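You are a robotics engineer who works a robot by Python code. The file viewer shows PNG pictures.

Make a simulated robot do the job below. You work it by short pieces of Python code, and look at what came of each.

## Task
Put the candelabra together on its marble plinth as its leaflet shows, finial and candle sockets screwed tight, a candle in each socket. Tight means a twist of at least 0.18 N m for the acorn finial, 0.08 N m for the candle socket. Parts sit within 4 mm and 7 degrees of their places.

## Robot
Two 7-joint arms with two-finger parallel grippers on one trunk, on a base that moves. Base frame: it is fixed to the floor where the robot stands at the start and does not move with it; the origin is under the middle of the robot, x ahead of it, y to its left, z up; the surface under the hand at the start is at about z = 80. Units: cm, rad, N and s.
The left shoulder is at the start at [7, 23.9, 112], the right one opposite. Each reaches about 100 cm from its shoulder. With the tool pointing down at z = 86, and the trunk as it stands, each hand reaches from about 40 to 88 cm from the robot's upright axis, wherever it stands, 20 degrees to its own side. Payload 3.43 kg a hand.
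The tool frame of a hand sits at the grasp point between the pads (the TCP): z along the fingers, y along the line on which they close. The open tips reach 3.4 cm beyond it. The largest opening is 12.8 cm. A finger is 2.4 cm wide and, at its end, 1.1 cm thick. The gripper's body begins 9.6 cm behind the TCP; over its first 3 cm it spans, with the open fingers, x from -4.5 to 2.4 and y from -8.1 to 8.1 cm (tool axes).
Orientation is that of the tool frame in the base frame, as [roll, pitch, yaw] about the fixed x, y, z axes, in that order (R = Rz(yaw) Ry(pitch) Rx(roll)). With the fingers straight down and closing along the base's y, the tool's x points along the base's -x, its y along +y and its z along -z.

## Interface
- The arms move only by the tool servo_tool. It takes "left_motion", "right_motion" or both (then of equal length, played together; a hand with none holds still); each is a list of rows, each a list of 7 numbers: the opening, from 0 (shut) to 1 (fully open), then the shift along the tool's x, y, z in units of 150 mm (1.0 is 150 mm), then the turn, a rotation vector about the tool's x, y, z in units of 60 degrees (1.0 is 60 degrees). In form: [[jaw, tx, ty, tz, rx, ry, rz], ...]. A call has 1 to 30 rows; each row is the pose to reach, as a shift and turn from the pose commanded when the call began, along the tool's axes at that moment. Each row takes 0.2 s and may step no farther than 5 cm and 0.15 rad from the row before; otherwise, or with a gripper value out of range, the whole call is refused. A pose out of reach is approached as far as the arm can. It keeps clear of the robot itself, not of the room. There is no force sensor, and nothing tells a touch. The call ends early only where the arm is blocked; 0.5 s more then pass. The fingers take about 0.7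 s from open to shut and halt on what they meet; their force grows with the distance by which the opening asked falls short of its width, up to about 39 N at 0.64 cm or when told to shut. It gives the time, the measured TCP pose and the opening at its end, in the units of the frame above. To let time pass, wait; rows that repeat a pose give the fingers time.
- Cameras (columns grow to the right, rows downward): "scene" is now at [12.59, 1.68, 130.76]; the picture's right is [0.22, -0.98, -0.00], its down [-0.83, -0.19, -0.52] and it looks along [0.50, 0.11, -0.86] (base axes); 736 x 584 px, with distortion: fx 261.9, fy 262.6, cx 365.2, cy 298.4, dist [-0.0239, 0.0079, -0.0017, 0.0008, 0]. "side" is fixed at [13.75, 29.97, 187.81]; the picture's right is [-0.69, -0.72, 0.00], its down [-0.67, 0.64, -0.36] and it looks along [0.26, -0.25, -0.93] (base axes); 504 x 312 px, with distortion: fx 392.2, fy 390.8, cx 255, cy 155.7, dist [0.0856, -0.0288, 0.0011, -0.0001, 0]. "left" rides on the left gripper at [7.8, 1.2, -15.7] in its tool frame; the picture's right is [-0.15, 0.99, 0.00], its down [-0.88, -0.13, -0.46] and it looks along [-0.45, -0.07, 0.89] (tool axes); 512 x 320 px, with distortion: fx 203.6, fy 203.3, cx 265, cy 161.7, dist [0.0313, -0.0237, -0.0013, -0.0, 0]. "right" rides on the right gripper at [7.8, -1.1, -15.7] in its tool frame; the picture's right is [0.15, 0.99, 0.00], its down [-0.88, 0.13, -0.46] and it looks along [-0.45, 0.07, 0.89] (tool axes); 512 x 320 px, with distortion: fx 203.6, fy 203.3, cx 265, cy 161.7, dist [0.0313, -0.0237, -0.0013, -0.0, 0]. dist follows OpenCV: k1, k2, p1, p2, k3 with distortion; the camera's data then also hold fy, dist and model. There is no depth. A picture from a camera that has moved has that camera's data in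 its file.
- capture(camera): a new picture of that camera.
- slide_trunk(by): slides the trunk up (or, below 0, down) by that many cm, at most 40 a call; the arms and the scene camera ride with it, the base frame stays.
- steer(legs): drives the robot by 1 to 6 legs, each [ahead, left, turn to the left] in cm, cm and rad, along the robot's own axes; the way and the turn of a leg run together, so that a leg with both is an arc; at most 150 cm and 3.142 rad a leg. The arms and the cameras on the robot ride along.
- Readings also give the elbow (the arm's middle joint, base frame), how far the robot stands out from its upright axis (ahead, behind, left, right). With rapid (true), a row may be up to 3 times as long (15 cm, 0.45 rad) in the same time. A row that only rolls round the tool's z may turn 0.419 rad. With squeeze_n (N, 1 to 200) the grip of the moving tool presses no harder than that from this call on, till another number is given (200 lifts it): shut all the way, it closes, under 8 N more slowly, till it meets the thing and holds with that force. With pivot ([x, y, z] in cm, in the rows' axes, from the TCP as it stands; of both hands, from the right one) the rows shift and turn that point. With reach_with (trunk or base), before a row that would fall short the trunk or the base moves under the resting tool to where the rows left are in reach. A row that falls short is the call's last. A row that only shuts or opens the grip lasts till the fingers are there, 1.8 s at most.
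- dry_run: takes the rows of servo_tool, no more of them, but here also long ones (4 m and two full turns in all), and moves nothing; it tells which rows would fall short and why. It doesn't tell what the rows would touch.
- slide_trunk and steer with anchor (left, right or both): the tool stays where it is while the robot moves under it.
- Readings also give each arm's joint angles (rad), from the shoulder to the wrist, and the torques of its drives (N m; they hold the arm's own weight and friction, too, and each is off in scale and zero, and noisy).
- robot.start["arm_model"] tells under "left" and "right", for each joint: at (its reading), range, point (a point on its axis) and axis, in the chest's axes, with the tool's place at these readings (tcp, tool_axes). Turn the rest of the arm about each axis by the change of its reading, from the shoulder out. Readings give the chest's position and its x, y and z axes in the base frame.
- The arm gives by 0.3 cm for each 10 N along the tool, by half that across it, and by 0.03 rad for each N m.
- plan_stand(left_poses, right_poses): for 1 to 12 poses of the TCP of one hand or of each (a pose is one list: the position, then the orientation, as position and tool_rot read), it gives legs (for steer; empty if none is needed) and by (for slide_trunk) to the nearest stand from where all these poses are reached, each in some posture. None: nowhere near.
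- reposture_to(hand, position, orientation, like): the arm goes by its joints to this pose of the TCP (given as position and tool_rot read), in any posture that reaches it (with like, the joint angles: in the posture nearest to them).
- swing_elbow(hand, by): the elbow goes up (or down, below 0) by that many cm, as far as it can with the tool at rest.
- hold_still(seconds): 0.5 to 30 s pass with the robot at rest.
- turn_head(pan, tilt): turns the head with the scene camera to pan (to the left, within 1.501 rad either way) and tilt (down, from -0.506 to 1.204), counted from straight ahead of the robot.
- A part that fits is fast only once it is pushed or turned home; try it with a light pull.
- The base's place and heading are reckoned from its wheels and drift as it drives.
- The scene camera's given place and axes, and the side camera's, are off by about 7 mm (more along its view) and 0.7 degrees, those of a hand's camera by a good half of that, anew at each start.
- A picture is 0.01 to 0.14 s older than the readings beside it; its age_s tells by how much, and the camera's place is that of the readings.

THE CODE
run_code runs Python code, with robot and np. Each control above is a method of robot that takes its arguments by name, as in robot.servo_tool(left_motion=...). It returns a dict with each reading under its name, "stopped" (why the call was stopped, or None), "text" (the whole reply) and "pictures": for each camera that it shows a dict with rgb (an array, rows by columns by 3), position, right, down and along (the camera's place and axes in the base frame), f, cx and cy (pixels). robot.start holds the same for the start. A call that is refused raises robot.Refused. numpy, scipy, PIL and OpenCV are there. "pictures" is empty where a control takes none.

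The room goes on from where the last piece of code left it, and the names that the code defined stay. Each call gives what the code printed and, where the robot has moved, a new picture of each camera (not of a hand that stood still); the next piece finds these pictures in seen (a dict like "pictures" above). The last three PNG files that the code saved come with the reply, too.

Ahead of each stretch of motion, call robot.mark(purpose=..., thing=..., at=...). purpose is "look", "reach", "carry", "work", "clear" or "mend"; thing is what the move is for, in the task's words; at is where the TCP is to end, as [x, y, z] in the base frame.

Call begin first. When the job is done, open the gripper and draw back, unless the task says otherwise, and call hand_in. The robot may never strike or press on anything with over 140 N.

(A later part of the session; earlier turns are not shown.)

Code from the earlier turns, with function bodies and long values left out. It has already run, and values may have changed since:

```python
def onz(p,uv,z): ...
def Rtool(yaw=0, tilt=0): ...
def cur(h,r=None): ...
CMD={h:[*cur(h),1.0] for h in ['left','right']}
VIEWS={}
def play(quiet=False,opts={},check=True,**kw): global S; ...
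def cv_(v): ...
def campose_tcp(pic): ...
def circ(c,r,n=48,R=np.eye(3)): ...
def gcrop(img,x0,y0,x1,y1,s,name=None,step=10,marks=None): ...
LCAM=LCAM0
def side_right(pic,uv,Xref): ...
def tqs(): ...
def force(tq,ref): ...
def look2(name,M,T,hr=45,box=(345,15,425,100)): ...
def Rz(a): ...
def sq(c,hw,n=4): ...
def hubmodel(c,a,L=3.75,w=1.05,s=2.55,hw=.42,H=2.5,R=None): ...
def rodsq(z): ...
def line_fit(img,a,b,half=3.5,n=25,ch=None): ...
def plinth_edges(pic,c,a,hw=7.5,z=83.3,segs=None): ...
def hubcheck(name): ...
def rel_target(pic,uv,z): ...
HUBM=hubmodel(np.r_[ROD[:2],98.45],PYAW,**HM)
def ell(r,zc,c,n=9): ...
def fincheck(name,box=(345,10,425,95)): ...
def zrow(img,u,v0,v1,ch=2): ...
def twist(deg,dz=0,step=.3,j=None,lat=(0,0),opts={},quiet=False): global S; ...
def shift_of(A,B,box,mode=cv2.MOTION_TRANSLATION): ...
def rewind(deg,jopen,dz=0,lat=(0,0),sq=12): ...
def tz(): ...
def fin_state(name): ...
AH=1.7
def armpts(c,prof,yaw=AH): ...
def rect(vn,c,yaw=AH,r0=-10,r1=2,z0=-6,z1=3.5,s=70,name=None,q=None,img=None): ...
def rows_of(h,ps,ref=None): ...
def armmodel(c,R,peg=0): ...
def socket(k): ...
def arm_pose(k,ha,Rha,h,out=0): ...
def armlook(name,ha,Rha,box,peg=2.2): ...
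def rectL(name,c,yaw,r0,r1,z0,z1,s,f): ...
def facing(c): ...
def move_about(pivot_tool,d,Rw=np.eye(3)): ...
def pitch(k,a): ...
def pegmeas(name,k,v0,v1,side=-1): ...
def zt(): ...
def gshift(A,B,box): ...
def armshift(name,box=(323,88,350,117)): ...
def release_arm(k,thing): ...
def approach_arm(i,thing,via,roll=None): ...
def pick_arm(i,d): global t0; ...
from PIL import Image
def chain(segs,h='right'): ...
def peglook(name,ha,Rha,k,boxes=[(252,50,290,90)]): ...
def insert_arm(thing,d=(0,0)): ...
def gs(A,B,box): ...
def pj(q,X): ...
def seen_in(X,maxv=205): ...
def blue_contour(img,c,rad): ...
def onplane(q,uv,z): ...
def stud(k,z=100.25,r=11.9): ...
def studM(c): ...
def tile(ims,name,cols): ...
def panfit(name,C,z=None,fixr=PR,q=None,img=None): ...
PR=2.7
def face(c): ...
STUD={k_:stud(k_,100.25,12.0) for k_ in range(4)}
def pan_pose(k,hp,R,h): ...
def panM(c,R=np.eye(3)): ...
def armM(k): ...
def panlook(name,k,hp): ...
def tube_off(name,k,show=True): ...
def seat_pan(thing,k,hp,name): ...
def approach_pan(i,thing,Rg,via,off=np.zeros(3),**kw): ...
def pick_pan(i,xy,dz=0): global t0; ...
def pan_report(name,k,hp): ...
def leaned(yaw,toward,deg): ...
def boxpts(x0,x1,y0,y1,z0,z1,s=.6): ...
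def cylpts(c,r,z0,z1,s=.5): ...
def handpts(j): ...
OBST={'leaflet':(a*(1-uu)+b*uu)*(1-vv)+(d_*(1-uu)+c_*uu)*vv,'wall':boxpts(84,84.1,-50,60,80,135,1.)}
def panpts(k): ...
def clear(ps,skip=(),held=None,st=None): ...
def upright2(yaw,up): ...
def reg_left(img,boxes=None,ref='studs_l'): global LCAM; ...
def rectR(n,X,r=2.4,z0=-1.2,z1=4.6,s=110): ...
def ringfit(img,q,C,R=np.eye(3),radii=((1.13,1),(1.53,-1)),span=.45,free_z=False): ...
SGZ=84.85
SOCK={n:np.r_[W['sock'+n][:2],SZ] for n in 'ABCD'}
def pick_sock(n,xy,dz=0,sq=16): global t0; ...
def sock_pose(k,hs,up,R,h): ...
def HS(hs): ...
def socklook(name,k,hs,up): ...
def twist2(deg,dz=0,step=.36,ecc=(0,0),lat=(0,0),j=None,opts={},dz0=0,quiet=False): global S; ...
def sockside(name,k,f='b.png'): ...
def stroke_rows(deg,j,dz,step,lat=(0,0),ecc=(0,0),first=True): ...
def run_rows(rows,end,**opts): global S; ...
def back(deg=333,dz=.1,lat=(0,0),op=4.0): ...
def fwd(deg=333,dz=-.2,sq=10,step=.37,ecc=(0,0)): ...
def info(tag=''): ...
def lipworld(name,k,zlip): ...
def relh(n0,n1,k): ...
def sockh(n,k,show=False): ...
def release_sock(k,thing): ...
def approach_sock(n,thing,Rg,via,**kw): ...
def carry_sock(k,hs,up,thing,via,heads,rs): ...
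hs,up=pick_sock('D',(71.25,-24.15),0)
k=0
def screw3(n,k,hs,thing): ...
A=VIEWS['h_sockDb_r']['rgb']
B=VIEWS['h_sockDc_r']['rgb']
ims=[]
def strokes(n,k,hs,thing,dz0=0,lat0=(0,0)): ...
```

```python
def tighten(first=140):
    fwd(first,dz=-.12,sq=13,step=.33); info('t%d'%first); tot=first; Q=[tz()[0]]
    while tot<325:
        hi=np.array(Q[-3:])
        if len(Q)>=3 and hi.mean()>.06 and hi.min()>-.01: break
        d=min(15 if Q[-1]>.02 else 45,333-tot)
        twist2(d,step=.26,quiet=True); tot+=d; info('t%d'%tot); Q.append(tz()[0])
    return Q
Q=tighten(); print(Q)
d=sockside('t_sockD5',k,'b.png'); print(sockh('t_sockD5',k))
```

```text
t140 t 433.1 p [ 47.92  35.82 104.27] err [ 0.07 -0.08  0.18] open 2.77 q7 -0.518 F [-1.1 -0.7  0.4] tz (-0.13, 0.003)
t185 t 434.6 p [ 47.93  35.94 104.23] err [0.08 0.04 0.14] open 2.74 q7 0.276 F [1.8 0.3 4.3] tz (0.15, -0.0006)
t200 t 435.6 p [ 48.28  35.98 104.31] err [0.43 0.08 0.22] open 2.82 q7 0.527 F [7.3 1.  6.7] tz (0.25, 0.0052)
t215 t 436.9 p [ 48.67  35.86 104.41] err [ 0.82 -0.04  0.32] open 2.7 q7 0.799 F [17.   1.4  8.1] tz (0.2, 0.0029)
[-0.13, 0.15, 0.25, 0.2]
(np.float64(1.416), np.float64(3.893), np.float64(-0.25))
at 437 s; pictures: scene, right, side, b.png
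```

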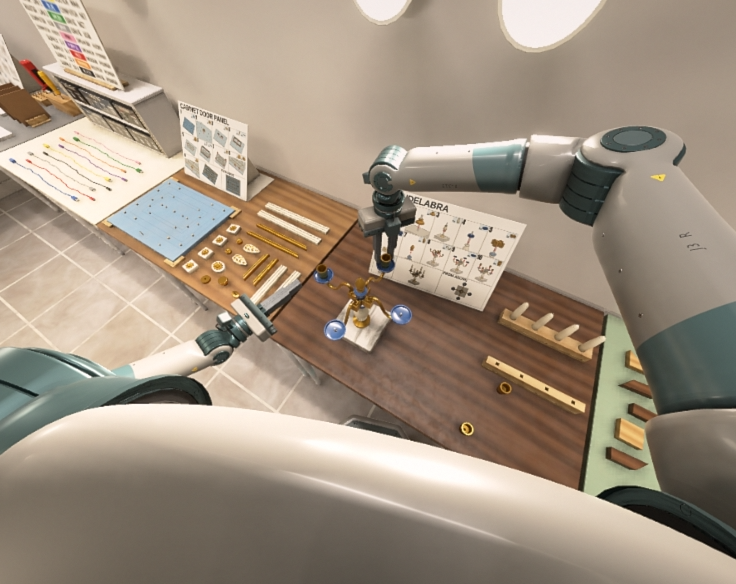

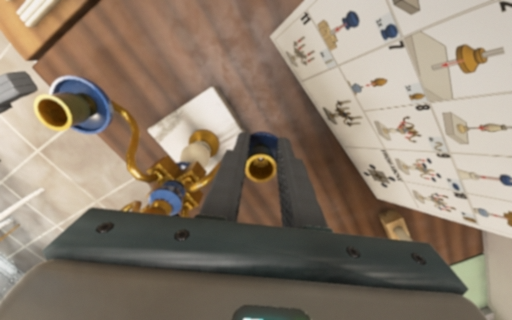

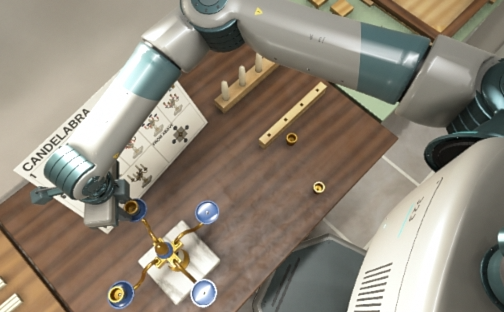

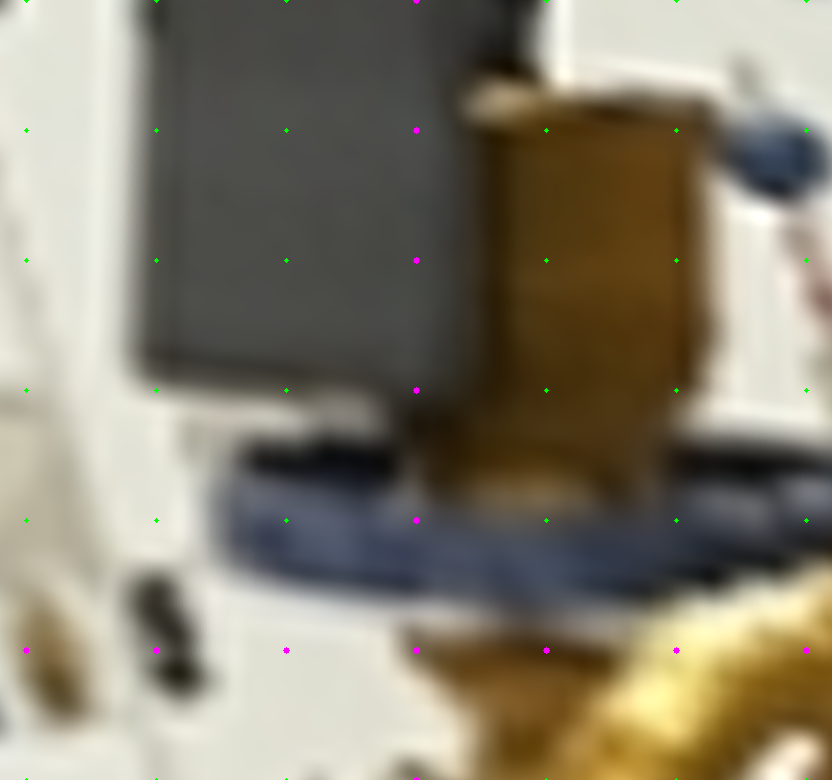

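```python
A=VIEWS['u_sockD3_l']['rgb'];B=VIEWS['t_sockD5_l']['rgb']
for nm,box in [('finial',(374,22,400,66)),('hub',(352,106,406,128)),('foot',(350,180,392,204)),('plinthL',(306,172,335,205)),('plinthR',(430,200,458,228)),('pan1',(268,80,316,122)),('pan3',(432,66,486,86)),('pan2',(448,96,510,128)),('leaf',(250,52,275,80)),('bg',(10,170,190,260))]: print(nm,gs(A,B,box))
ims=[]
for I in (A,B): gcrop(I,255,20,512,235,4,'t.png',step=50); ims.append(Image.open('t.png').copy())
tile(ims,'a.png',2)
gcrop(VIEWS['t_sockD5_r']['rgb'],130,80,310,225,7,'b.png',step=20)
```

```text
finial [ 1.11 -0.67]
hub [ 0.84 -0.05]
foot [ 0.35 -0.02]
plinthL [ 0.3  -0.07]
plinthR [0.52 0.34]
pan1 [ 0.16 -0.22]
pan3 [ 1.12 -0.27]
pan2 [1.47 0.18]
leaf [-0.24 -0.51]
bg [-0.22  0.02]
at 437 s; pictures: t.png, b.png
```

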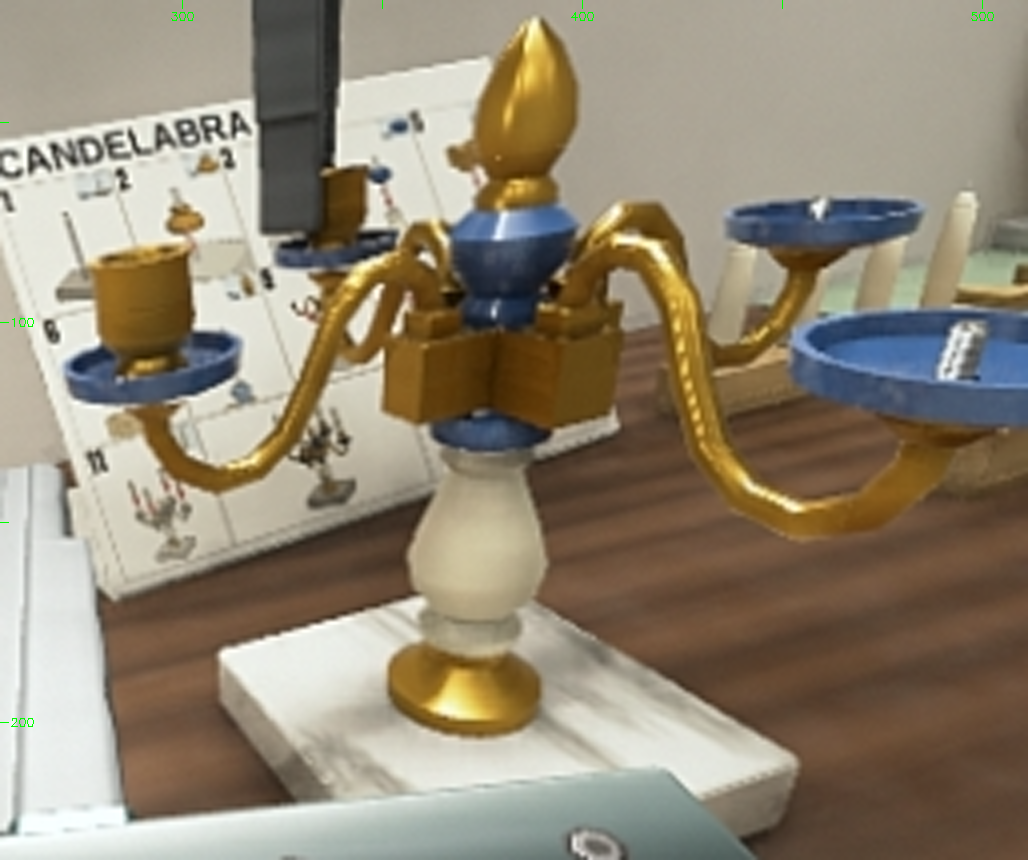

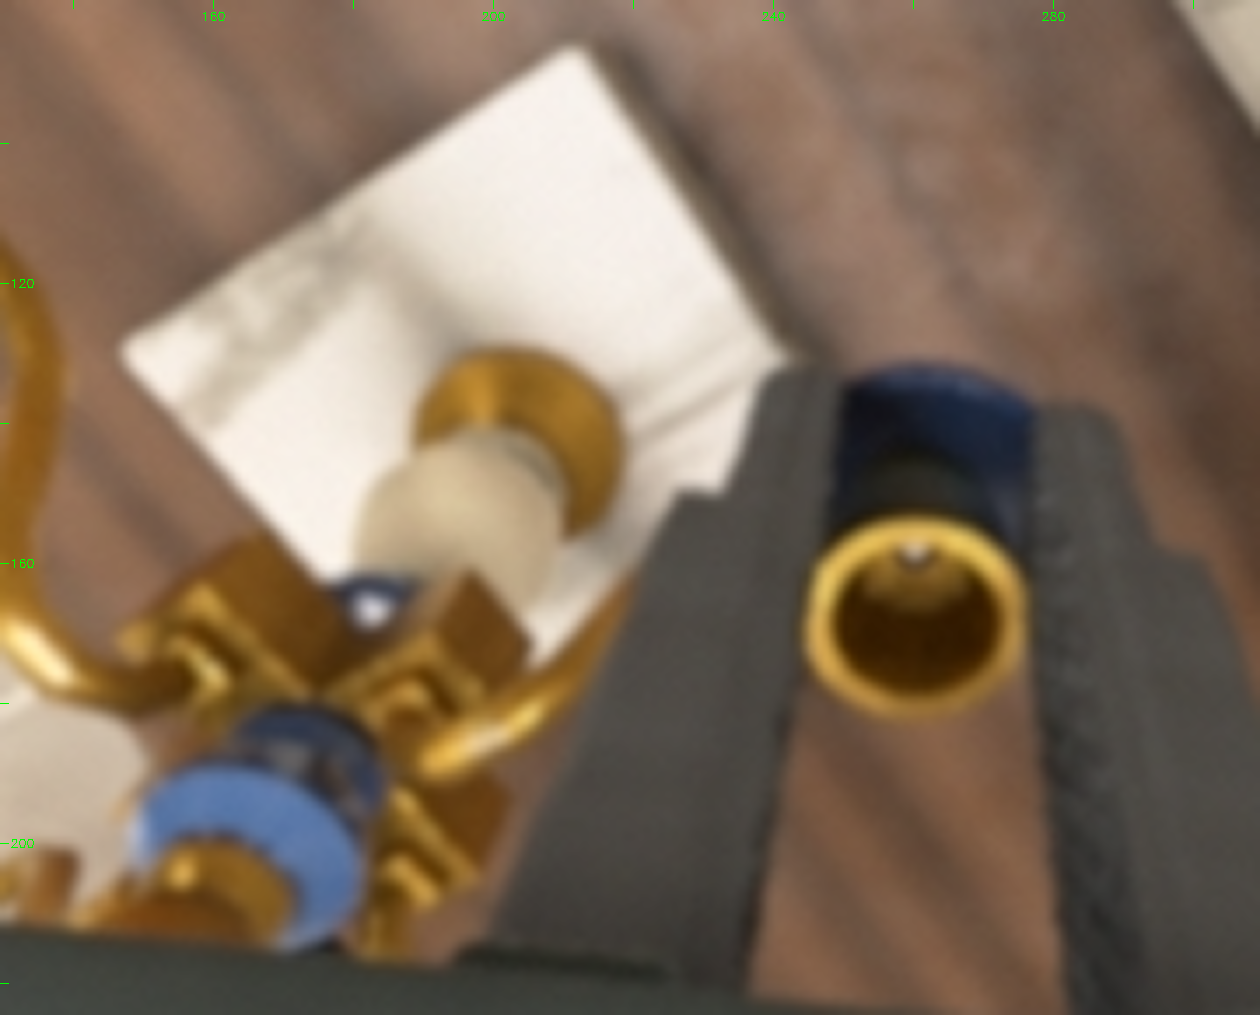

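```python
p0,R0,_=CMD['right']; p0=p0.copy()
robot.mark(purpose='clear',thing='second candle socket',at=list(map(float,p0+[.4,0,5])))
play(check=False,quiet=True,right=[(p0+[.25,.05,.05],R0,0),(p0+[.45,.1,.1],R0,0),(p0+[.45,.1,.1],R0,4.6/12.8)]); info('open')
d=sockside('t_sockD6',k,'b.png'); print(sockh('t_sockD6',k))
A=VIEWS['u_sockD3_l']['rgb'];B=VIEWS['t_sockD6_l']['rgb']
for nm,box in [('finial',(374,22,400,66)),('hub',(352,106,406,128)),('plinthL',(306,172,335,205)),('hump0',(350,73,365,83)),('bend0',(336,104,352,114)),('pan0',(316,82,340,96))]: print(nm,gs(A,B,box))
gcrop(VIEWS['t_sockD6_r']['rgb'],130,80,310,225,7,'a.png',step=20,marks=pj(cv_('t_sockD6_r'),np.vstack([armM(0),HUBM,circ(np.r_[STUD[0][:2],102.6],1.55,24)])))
```

```text
open t 438.0 p [ 48.39  36.03 104.2 ] err [0.09 0.03 0.01] open 4.63 q7 0.775 F [ 0.4 -0.6  0.5] tz (0.05, 0.002)
(np.float64(1.089), np.float64(4.255), np.float64(-0.257))
finial [ 0.36 -0.18]
hub [0.3  0.05]
plinthL [0.08 0.02]
hump0 [ 0.07 -0.12]
bend0 [0.02 0.11]
pan0 [-0.08 -0.17]
at 438 s; pictures: scene, right, side, b.png, a.png
```

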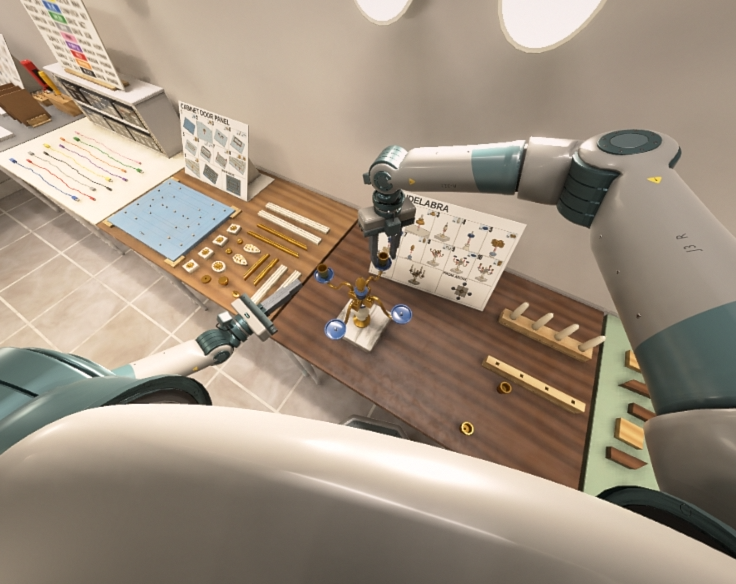

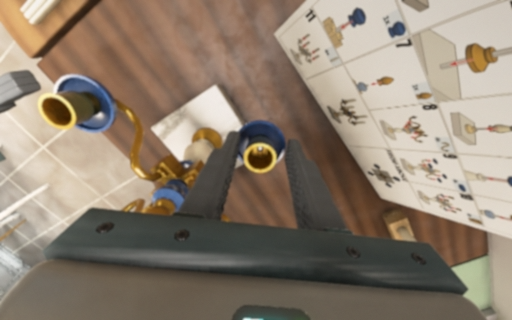

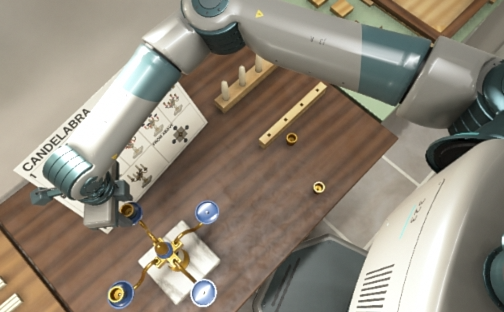

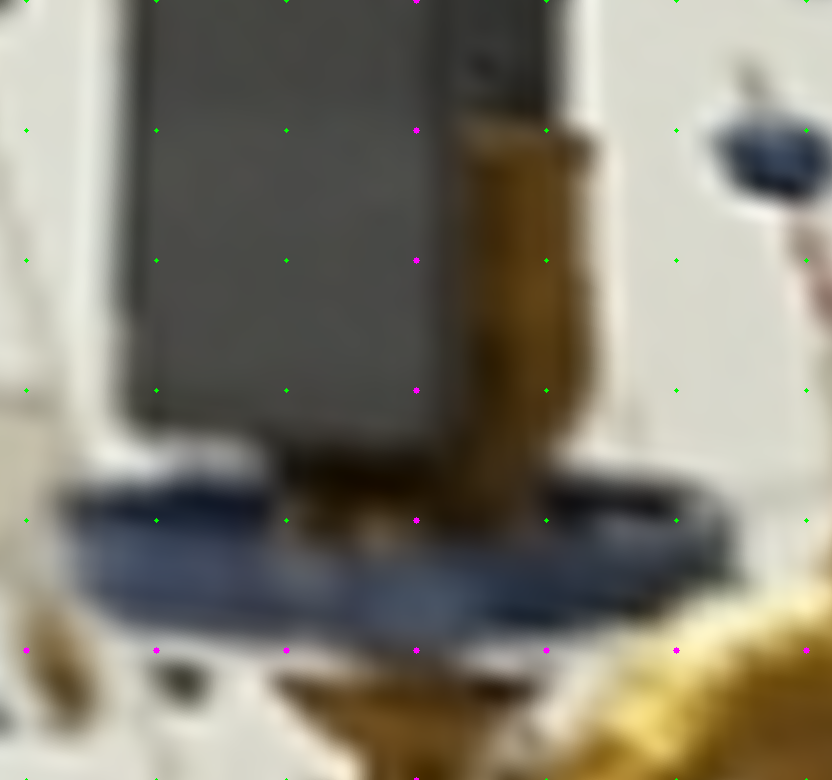

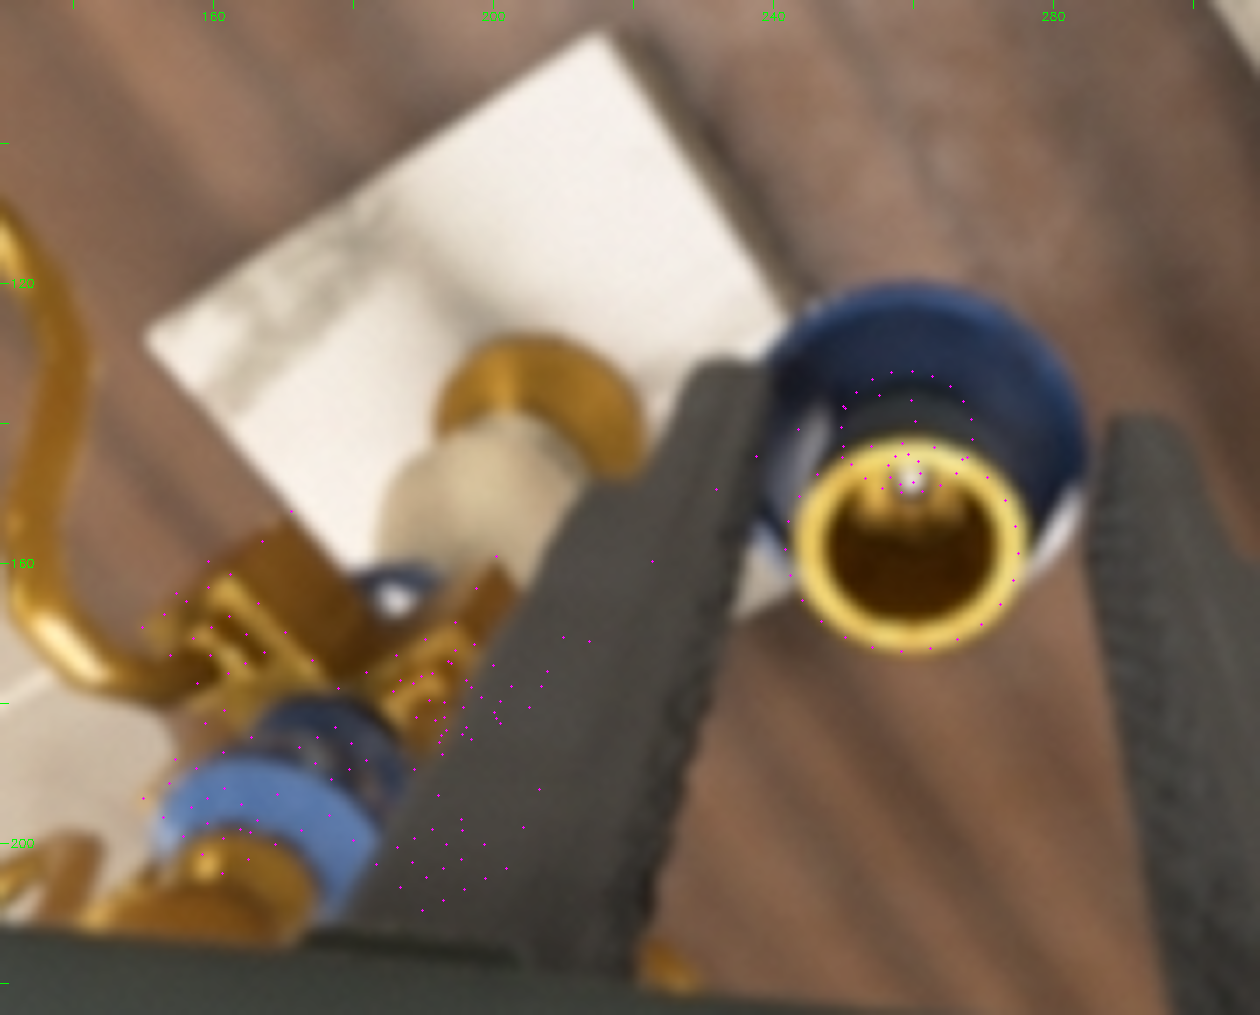

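```python
for n in ['u_sockD3','t_sockD5','t_sockD6']:
    pic=VIEWS[n+'_r']; q=cv_(n+'_r'); p,R=campose_tcp(pic)
    X0=onz(q,(260,157) if n!='t_sockD5' else (260.5,168),102.62) if n!='u_sockD3' else np.r_[STUD[0][:2],102.65]
    L,s=ringfit(pic['rgb'],q,X0,radii=((1.13,1),(1.55,-1)))
    try:
        X,e,uv=panfit(n+'_r',np.r_[L[:2],99.87],99.87,PR); print(n,'lip',(L-STUD[0])[:2],s,'pan',(X-STUD[0])[:2],e,len(uv),'pan-lip',(X-L)[:2])
    except Exception as e_: print(n,'lip',L-STUD[0])
ims=[]
for n in ['a_sockD','u_sockD3','t_sockD5','t_sockD6']:
    img=VIEWS[n+'_l']['rgb']; reg_left(img); s=np.r_[STUD[0][:2],98.75]
    ims.append(Image.fromarray(rect(None,s,face(s),-3.5,4,-1.2,2,110,None,q=LCAM,img=img)))
tile(ims,'b.png',2)
gcrop(VIEWS['t_sockD6_r']['rgb'],225,110,295,180,14,'a.png',marks=pj(q,np.vstack([circ(X,PR,48),circ(np.r_[L[:2],99.87],PR,16),circ(L,1.55,24)])))
```

```text
u_sockD3 lip [0.029 0.001] 1.55 pan [-0.042 -0.044] 0.014 17 pan-lip [-0.071 -0.045]
t_sockD5 lip [-0.287 -1.254] 1.65 pan [-0.27  -1.239] 0.009 8 pan-lip [0.017 0.014]
t_sockD6 lip [ 0.119 -0.023] 1.71 pan [0.083 0.105] 0.018 19 pan-lip [-0.036  0.129]
at 438 s; pictures: b.png, a.png
```

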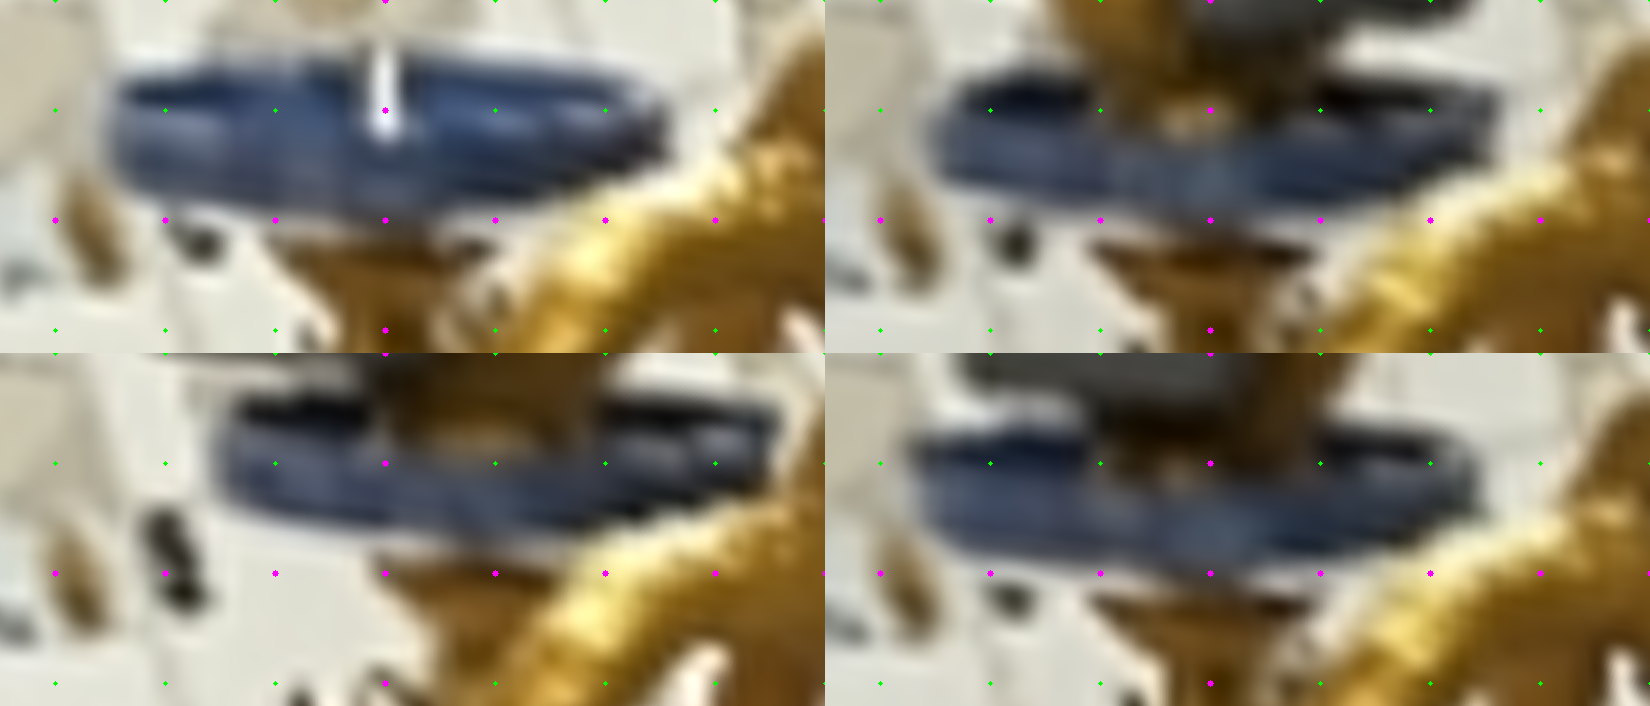

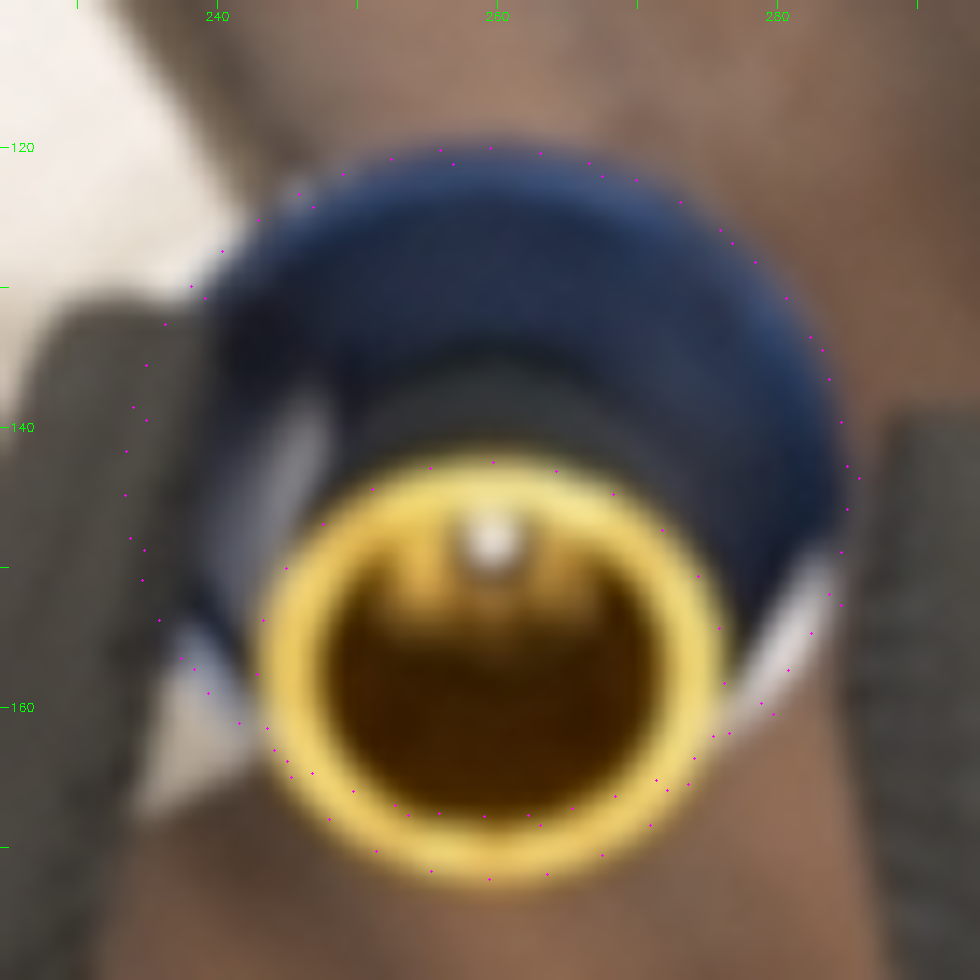

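```python
OBST['sock0']=cylpts(STUD[0],1.55,99,102.7)
OBST['armrack']=np.r_[45.6,-16.2,0]+boxpts(-1.25,1.25,-13.5,13.5,80,84.2)@Rz(AH).T
p0=CMD['right'][0].copy()
X,pc=approach_sock('B','third candle socket',Rtool(25,0),[p0+[0,0,5.5],[47.5,20,108],[43,0,101]],rs=(.1,.92),roll=-2.65,w=.145)
```

```text
23 38.1 {'arm0': (3.2, 0), 'stud0': (1.9, 0), 'pan0': (1.1, 0), 'sock0': (0.5, 1), 'armrack': (1.8, 22)}
right t 444.0 p [ 40.07 -10.37  88.49] err [-0.01 -0.2   0.04] rerr [-0.002 -0.001 -0.003] open 4.8 chest z 140.08 
    q [1.253, 1.065, -2.129, 2.189, -2.269, 1.037, -1.852] tq [16.58, 4.38, 4.54, 3.58, 0.36, 0.25, -0.1]
[ 40.171 -10.201  83.35 ] 1.38 from tcp [ 0.062  0.183 -5.174] cam-cmd [ 0.029 -0.214  0.074]
at 444 s; pictures: scene, right, left, side, a.png, b.png
```

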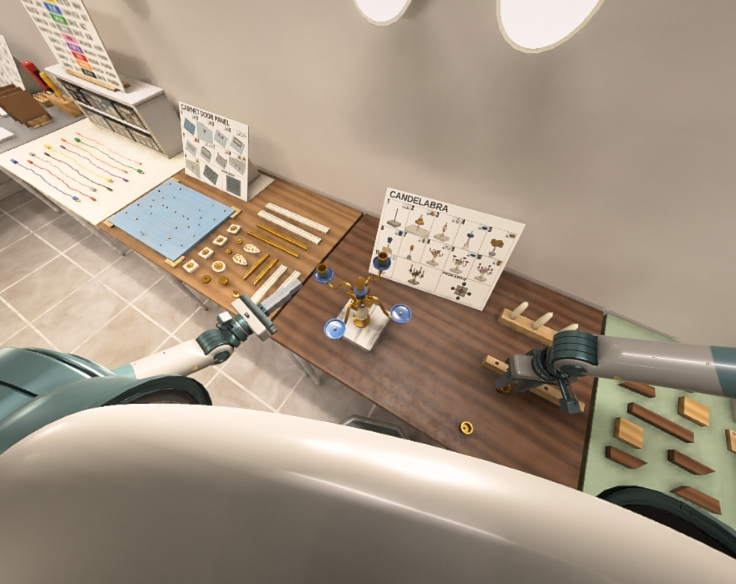

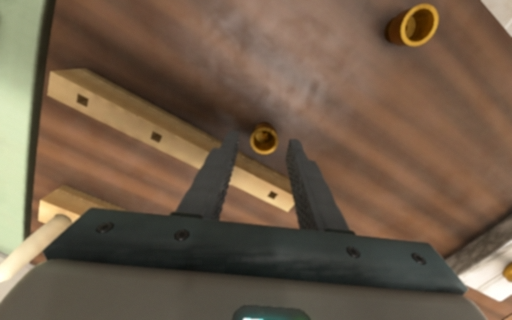

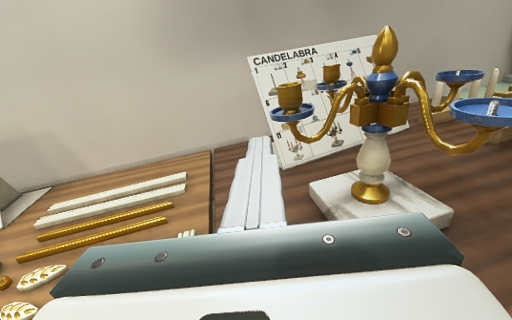

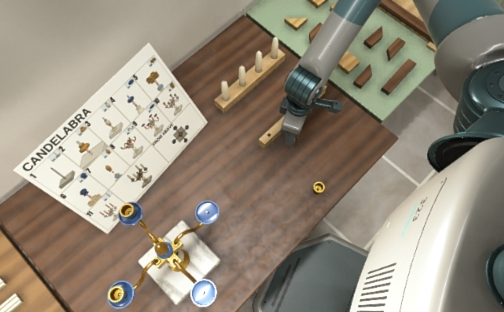

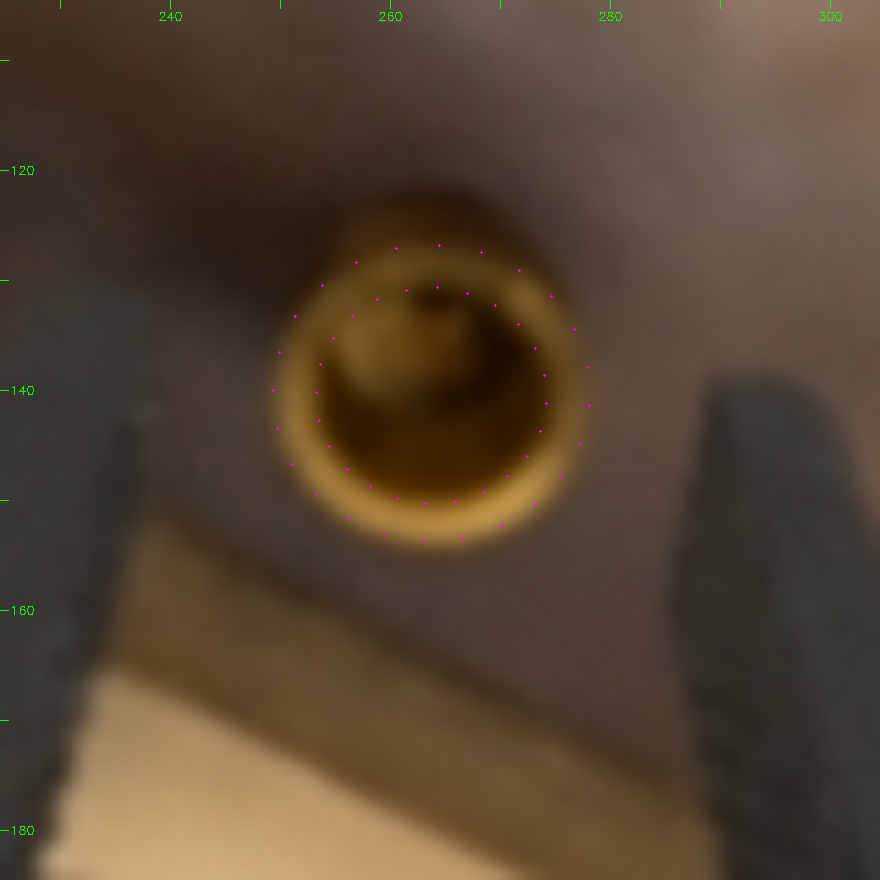

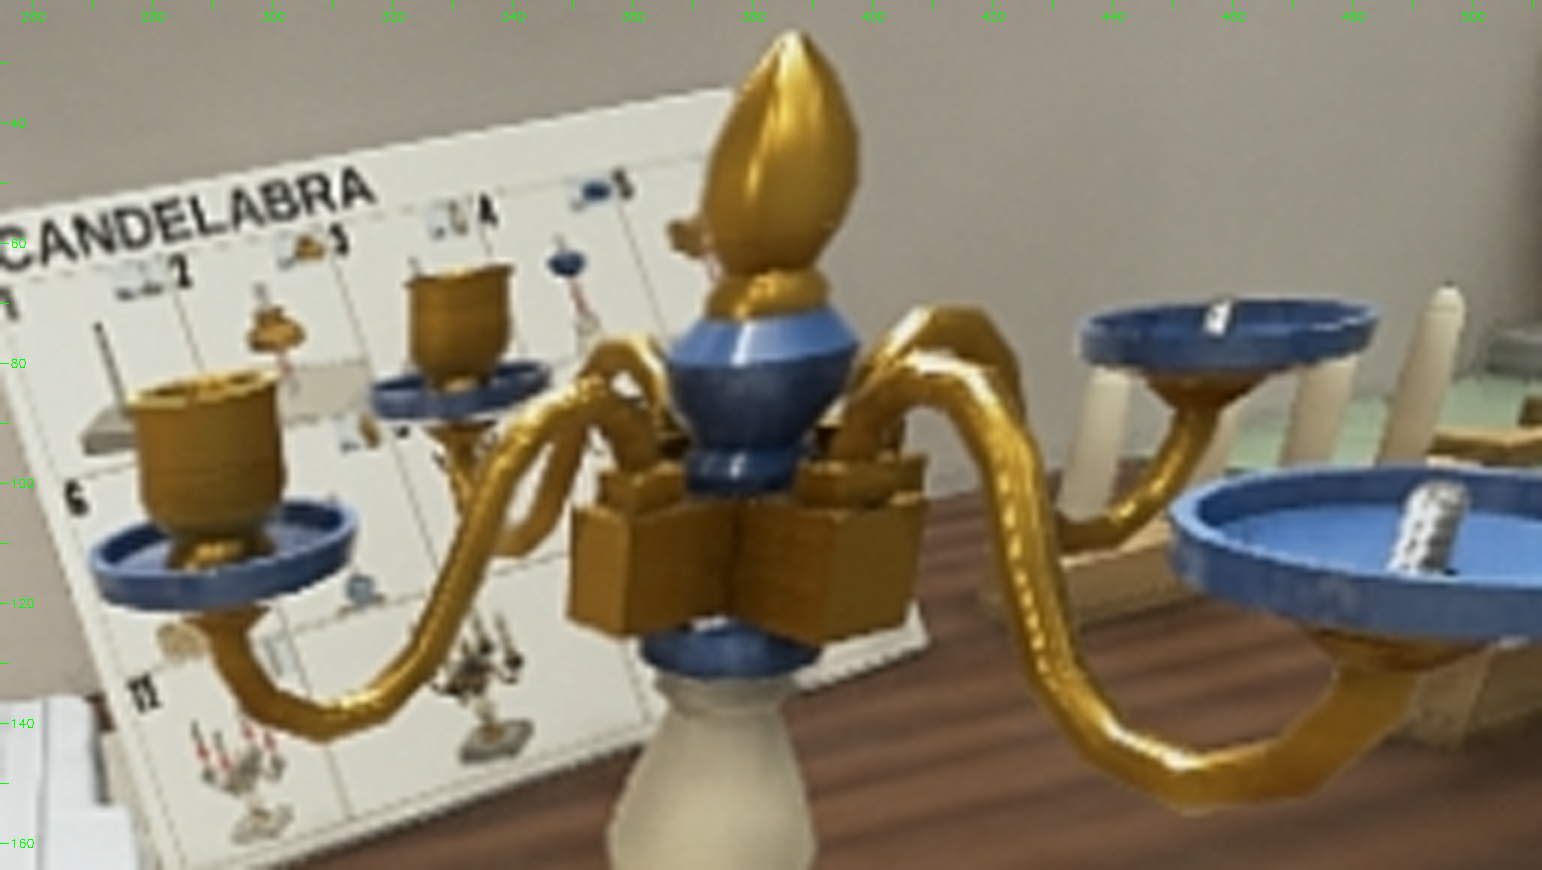

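```python
import inspect
print(SOCK, SGZ, CMD['right'][0], cur('right')[0])
```

```text
{'A': array([49.927, 15.482, 83.35 ]), 'B': array([ 40.08, -10.17,  83.35]), 'C': array([24.55, -4.9 , 83.35]), 'D': array([ 71.3 , -24.3 ,  83.35])} 84.85 [ 40.08 -10.17  88.45] [ 40.07 -10.37  88.49]
at 444 s; pictures: none, as the robot has not moved
```

```python
robot.mark(purpose='reach',thing='third candle socket',at=[40.13,-10.1,SGZ])
hs,up=pick_sock('B',(40.13,-10.05),0); info('gripped')
print(OBST.keys())
```

```text
right t 447.3 p [40.08 -9.97 84.87] err [-0.05  0.08  0.02] rerr [-0.003 -0.002 -0.002] open 2.82 chest z 140.08 
    q [1.18, 1.021, -2.126, 2.112, -2.318, 0.99, -1.834] tq [16.68, 5.37, 4.55, 3.84, 0.41, 0.25, -0.06]
[ 0.2 -0.1  0.5]
lip in hand [0.003 0.007 1.516] 1.41 [-0.    -0.005 -1.   ]
gripped t 447.3 p [40.08 -9.97 84.87] err [-0.05  0.08  0.02] open 2.82 q7 -1.834 F [ 0.2 -0.1  0.5] tz (-0.06, -0.0017)
dict_keys(['leaflet', 'wall', 'cand1', 'cand2', 'cand3', 'cand4', 'column', 'arm0', 'stud0', 'arm1', 'stud1', 'arm2', 'stud2', 'arm3', 'stud3', 'lefthand', 'pan2', 'pan3', 'pan0', 'leafstand', 'pan1', 'sock1', 'sock0', 'armrack'])
at 447 s; pictures: scene, right, side, a.png
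```

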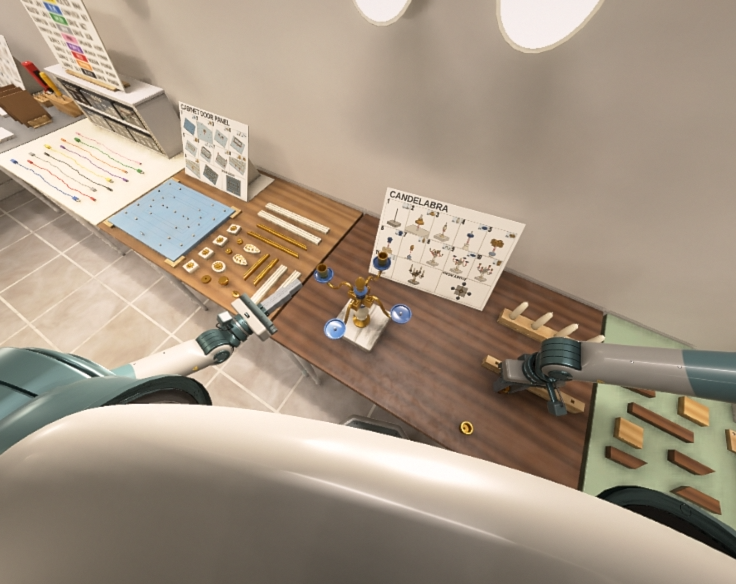

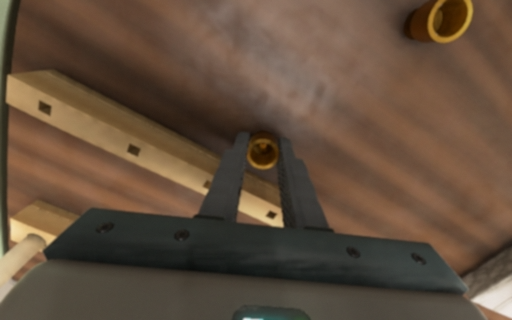

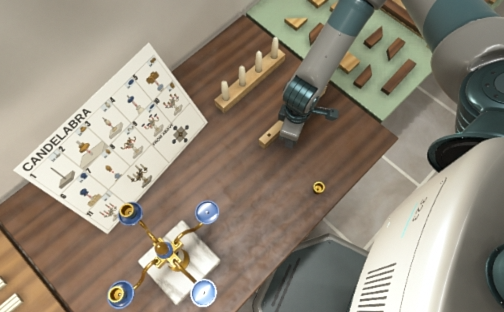

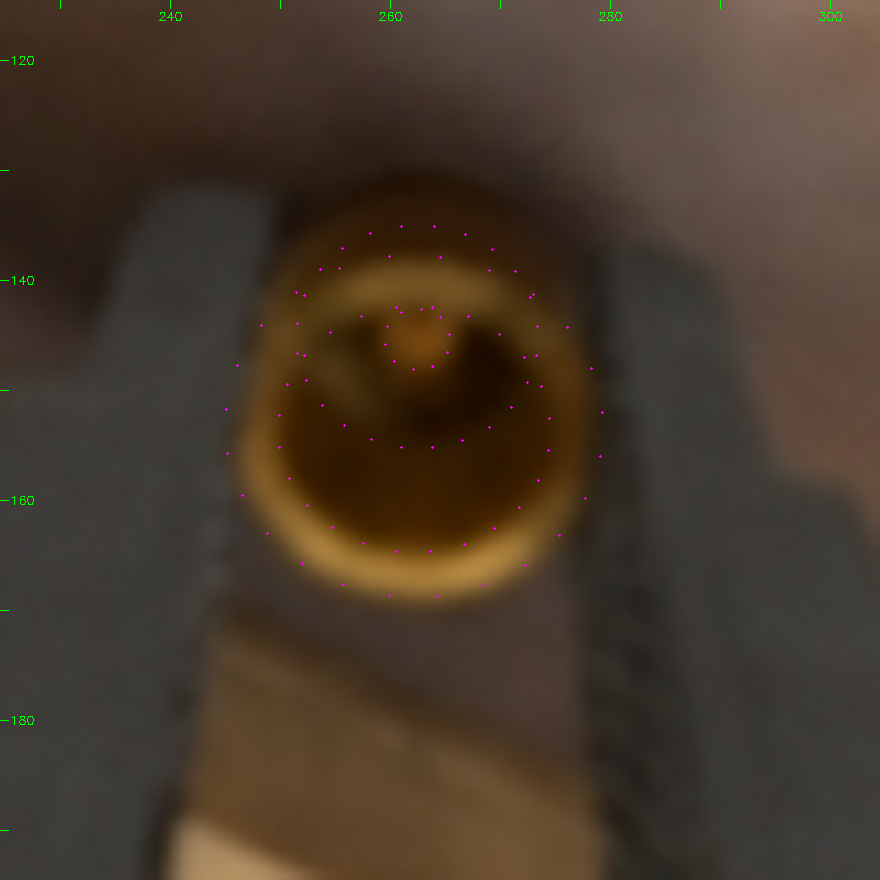

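```python
p0=CMD['right'][0].copy()
carry_sock(3,hs,up,'third candle socket',[p0+[0,0,7],np.array([37.6,12,108.]),np.array([36.6,20.2,108.3])],list(range(124,90,-2)),(.12,.85))
t0=tqs(); v=socklook('o_sockB',3,hs,up)
```

```text
118 20 36.4 {'arm3': (2.2, 19), 'stud3': (0.5, 19), 'pan3': (0.7, 19), 'armrack': (1.8, 0)} every row is in reach
right t 451.9 p [ 36.24  23.43 105.73] err [-0.03  0.01  0.21] rerr [ 0.003 -0.004 -0.001] open 2.82 chest z 140.06 
    q [1.866, 0.12, -2.234, 2.073, -1.611, 0.888, -2.976] tq [26.28, 1.55, 5.96, -0.8, 0.22, 0.04, -0.04]
[0.6  0.07]
lip in hand [-0.012  0.029  1.516] 1.5 foot - stud (cam) [0.034 0.155 0.489] (tcp) [-0.036  0.032  0.564] rg [-0.79 -0.62  0.  ]
pan centre - stud [-0.148  0.028] 0.022 24 foot - pan [0.182 0.127]
at 452 s; pictures: scene, right, left, side, a.png, b.png
```

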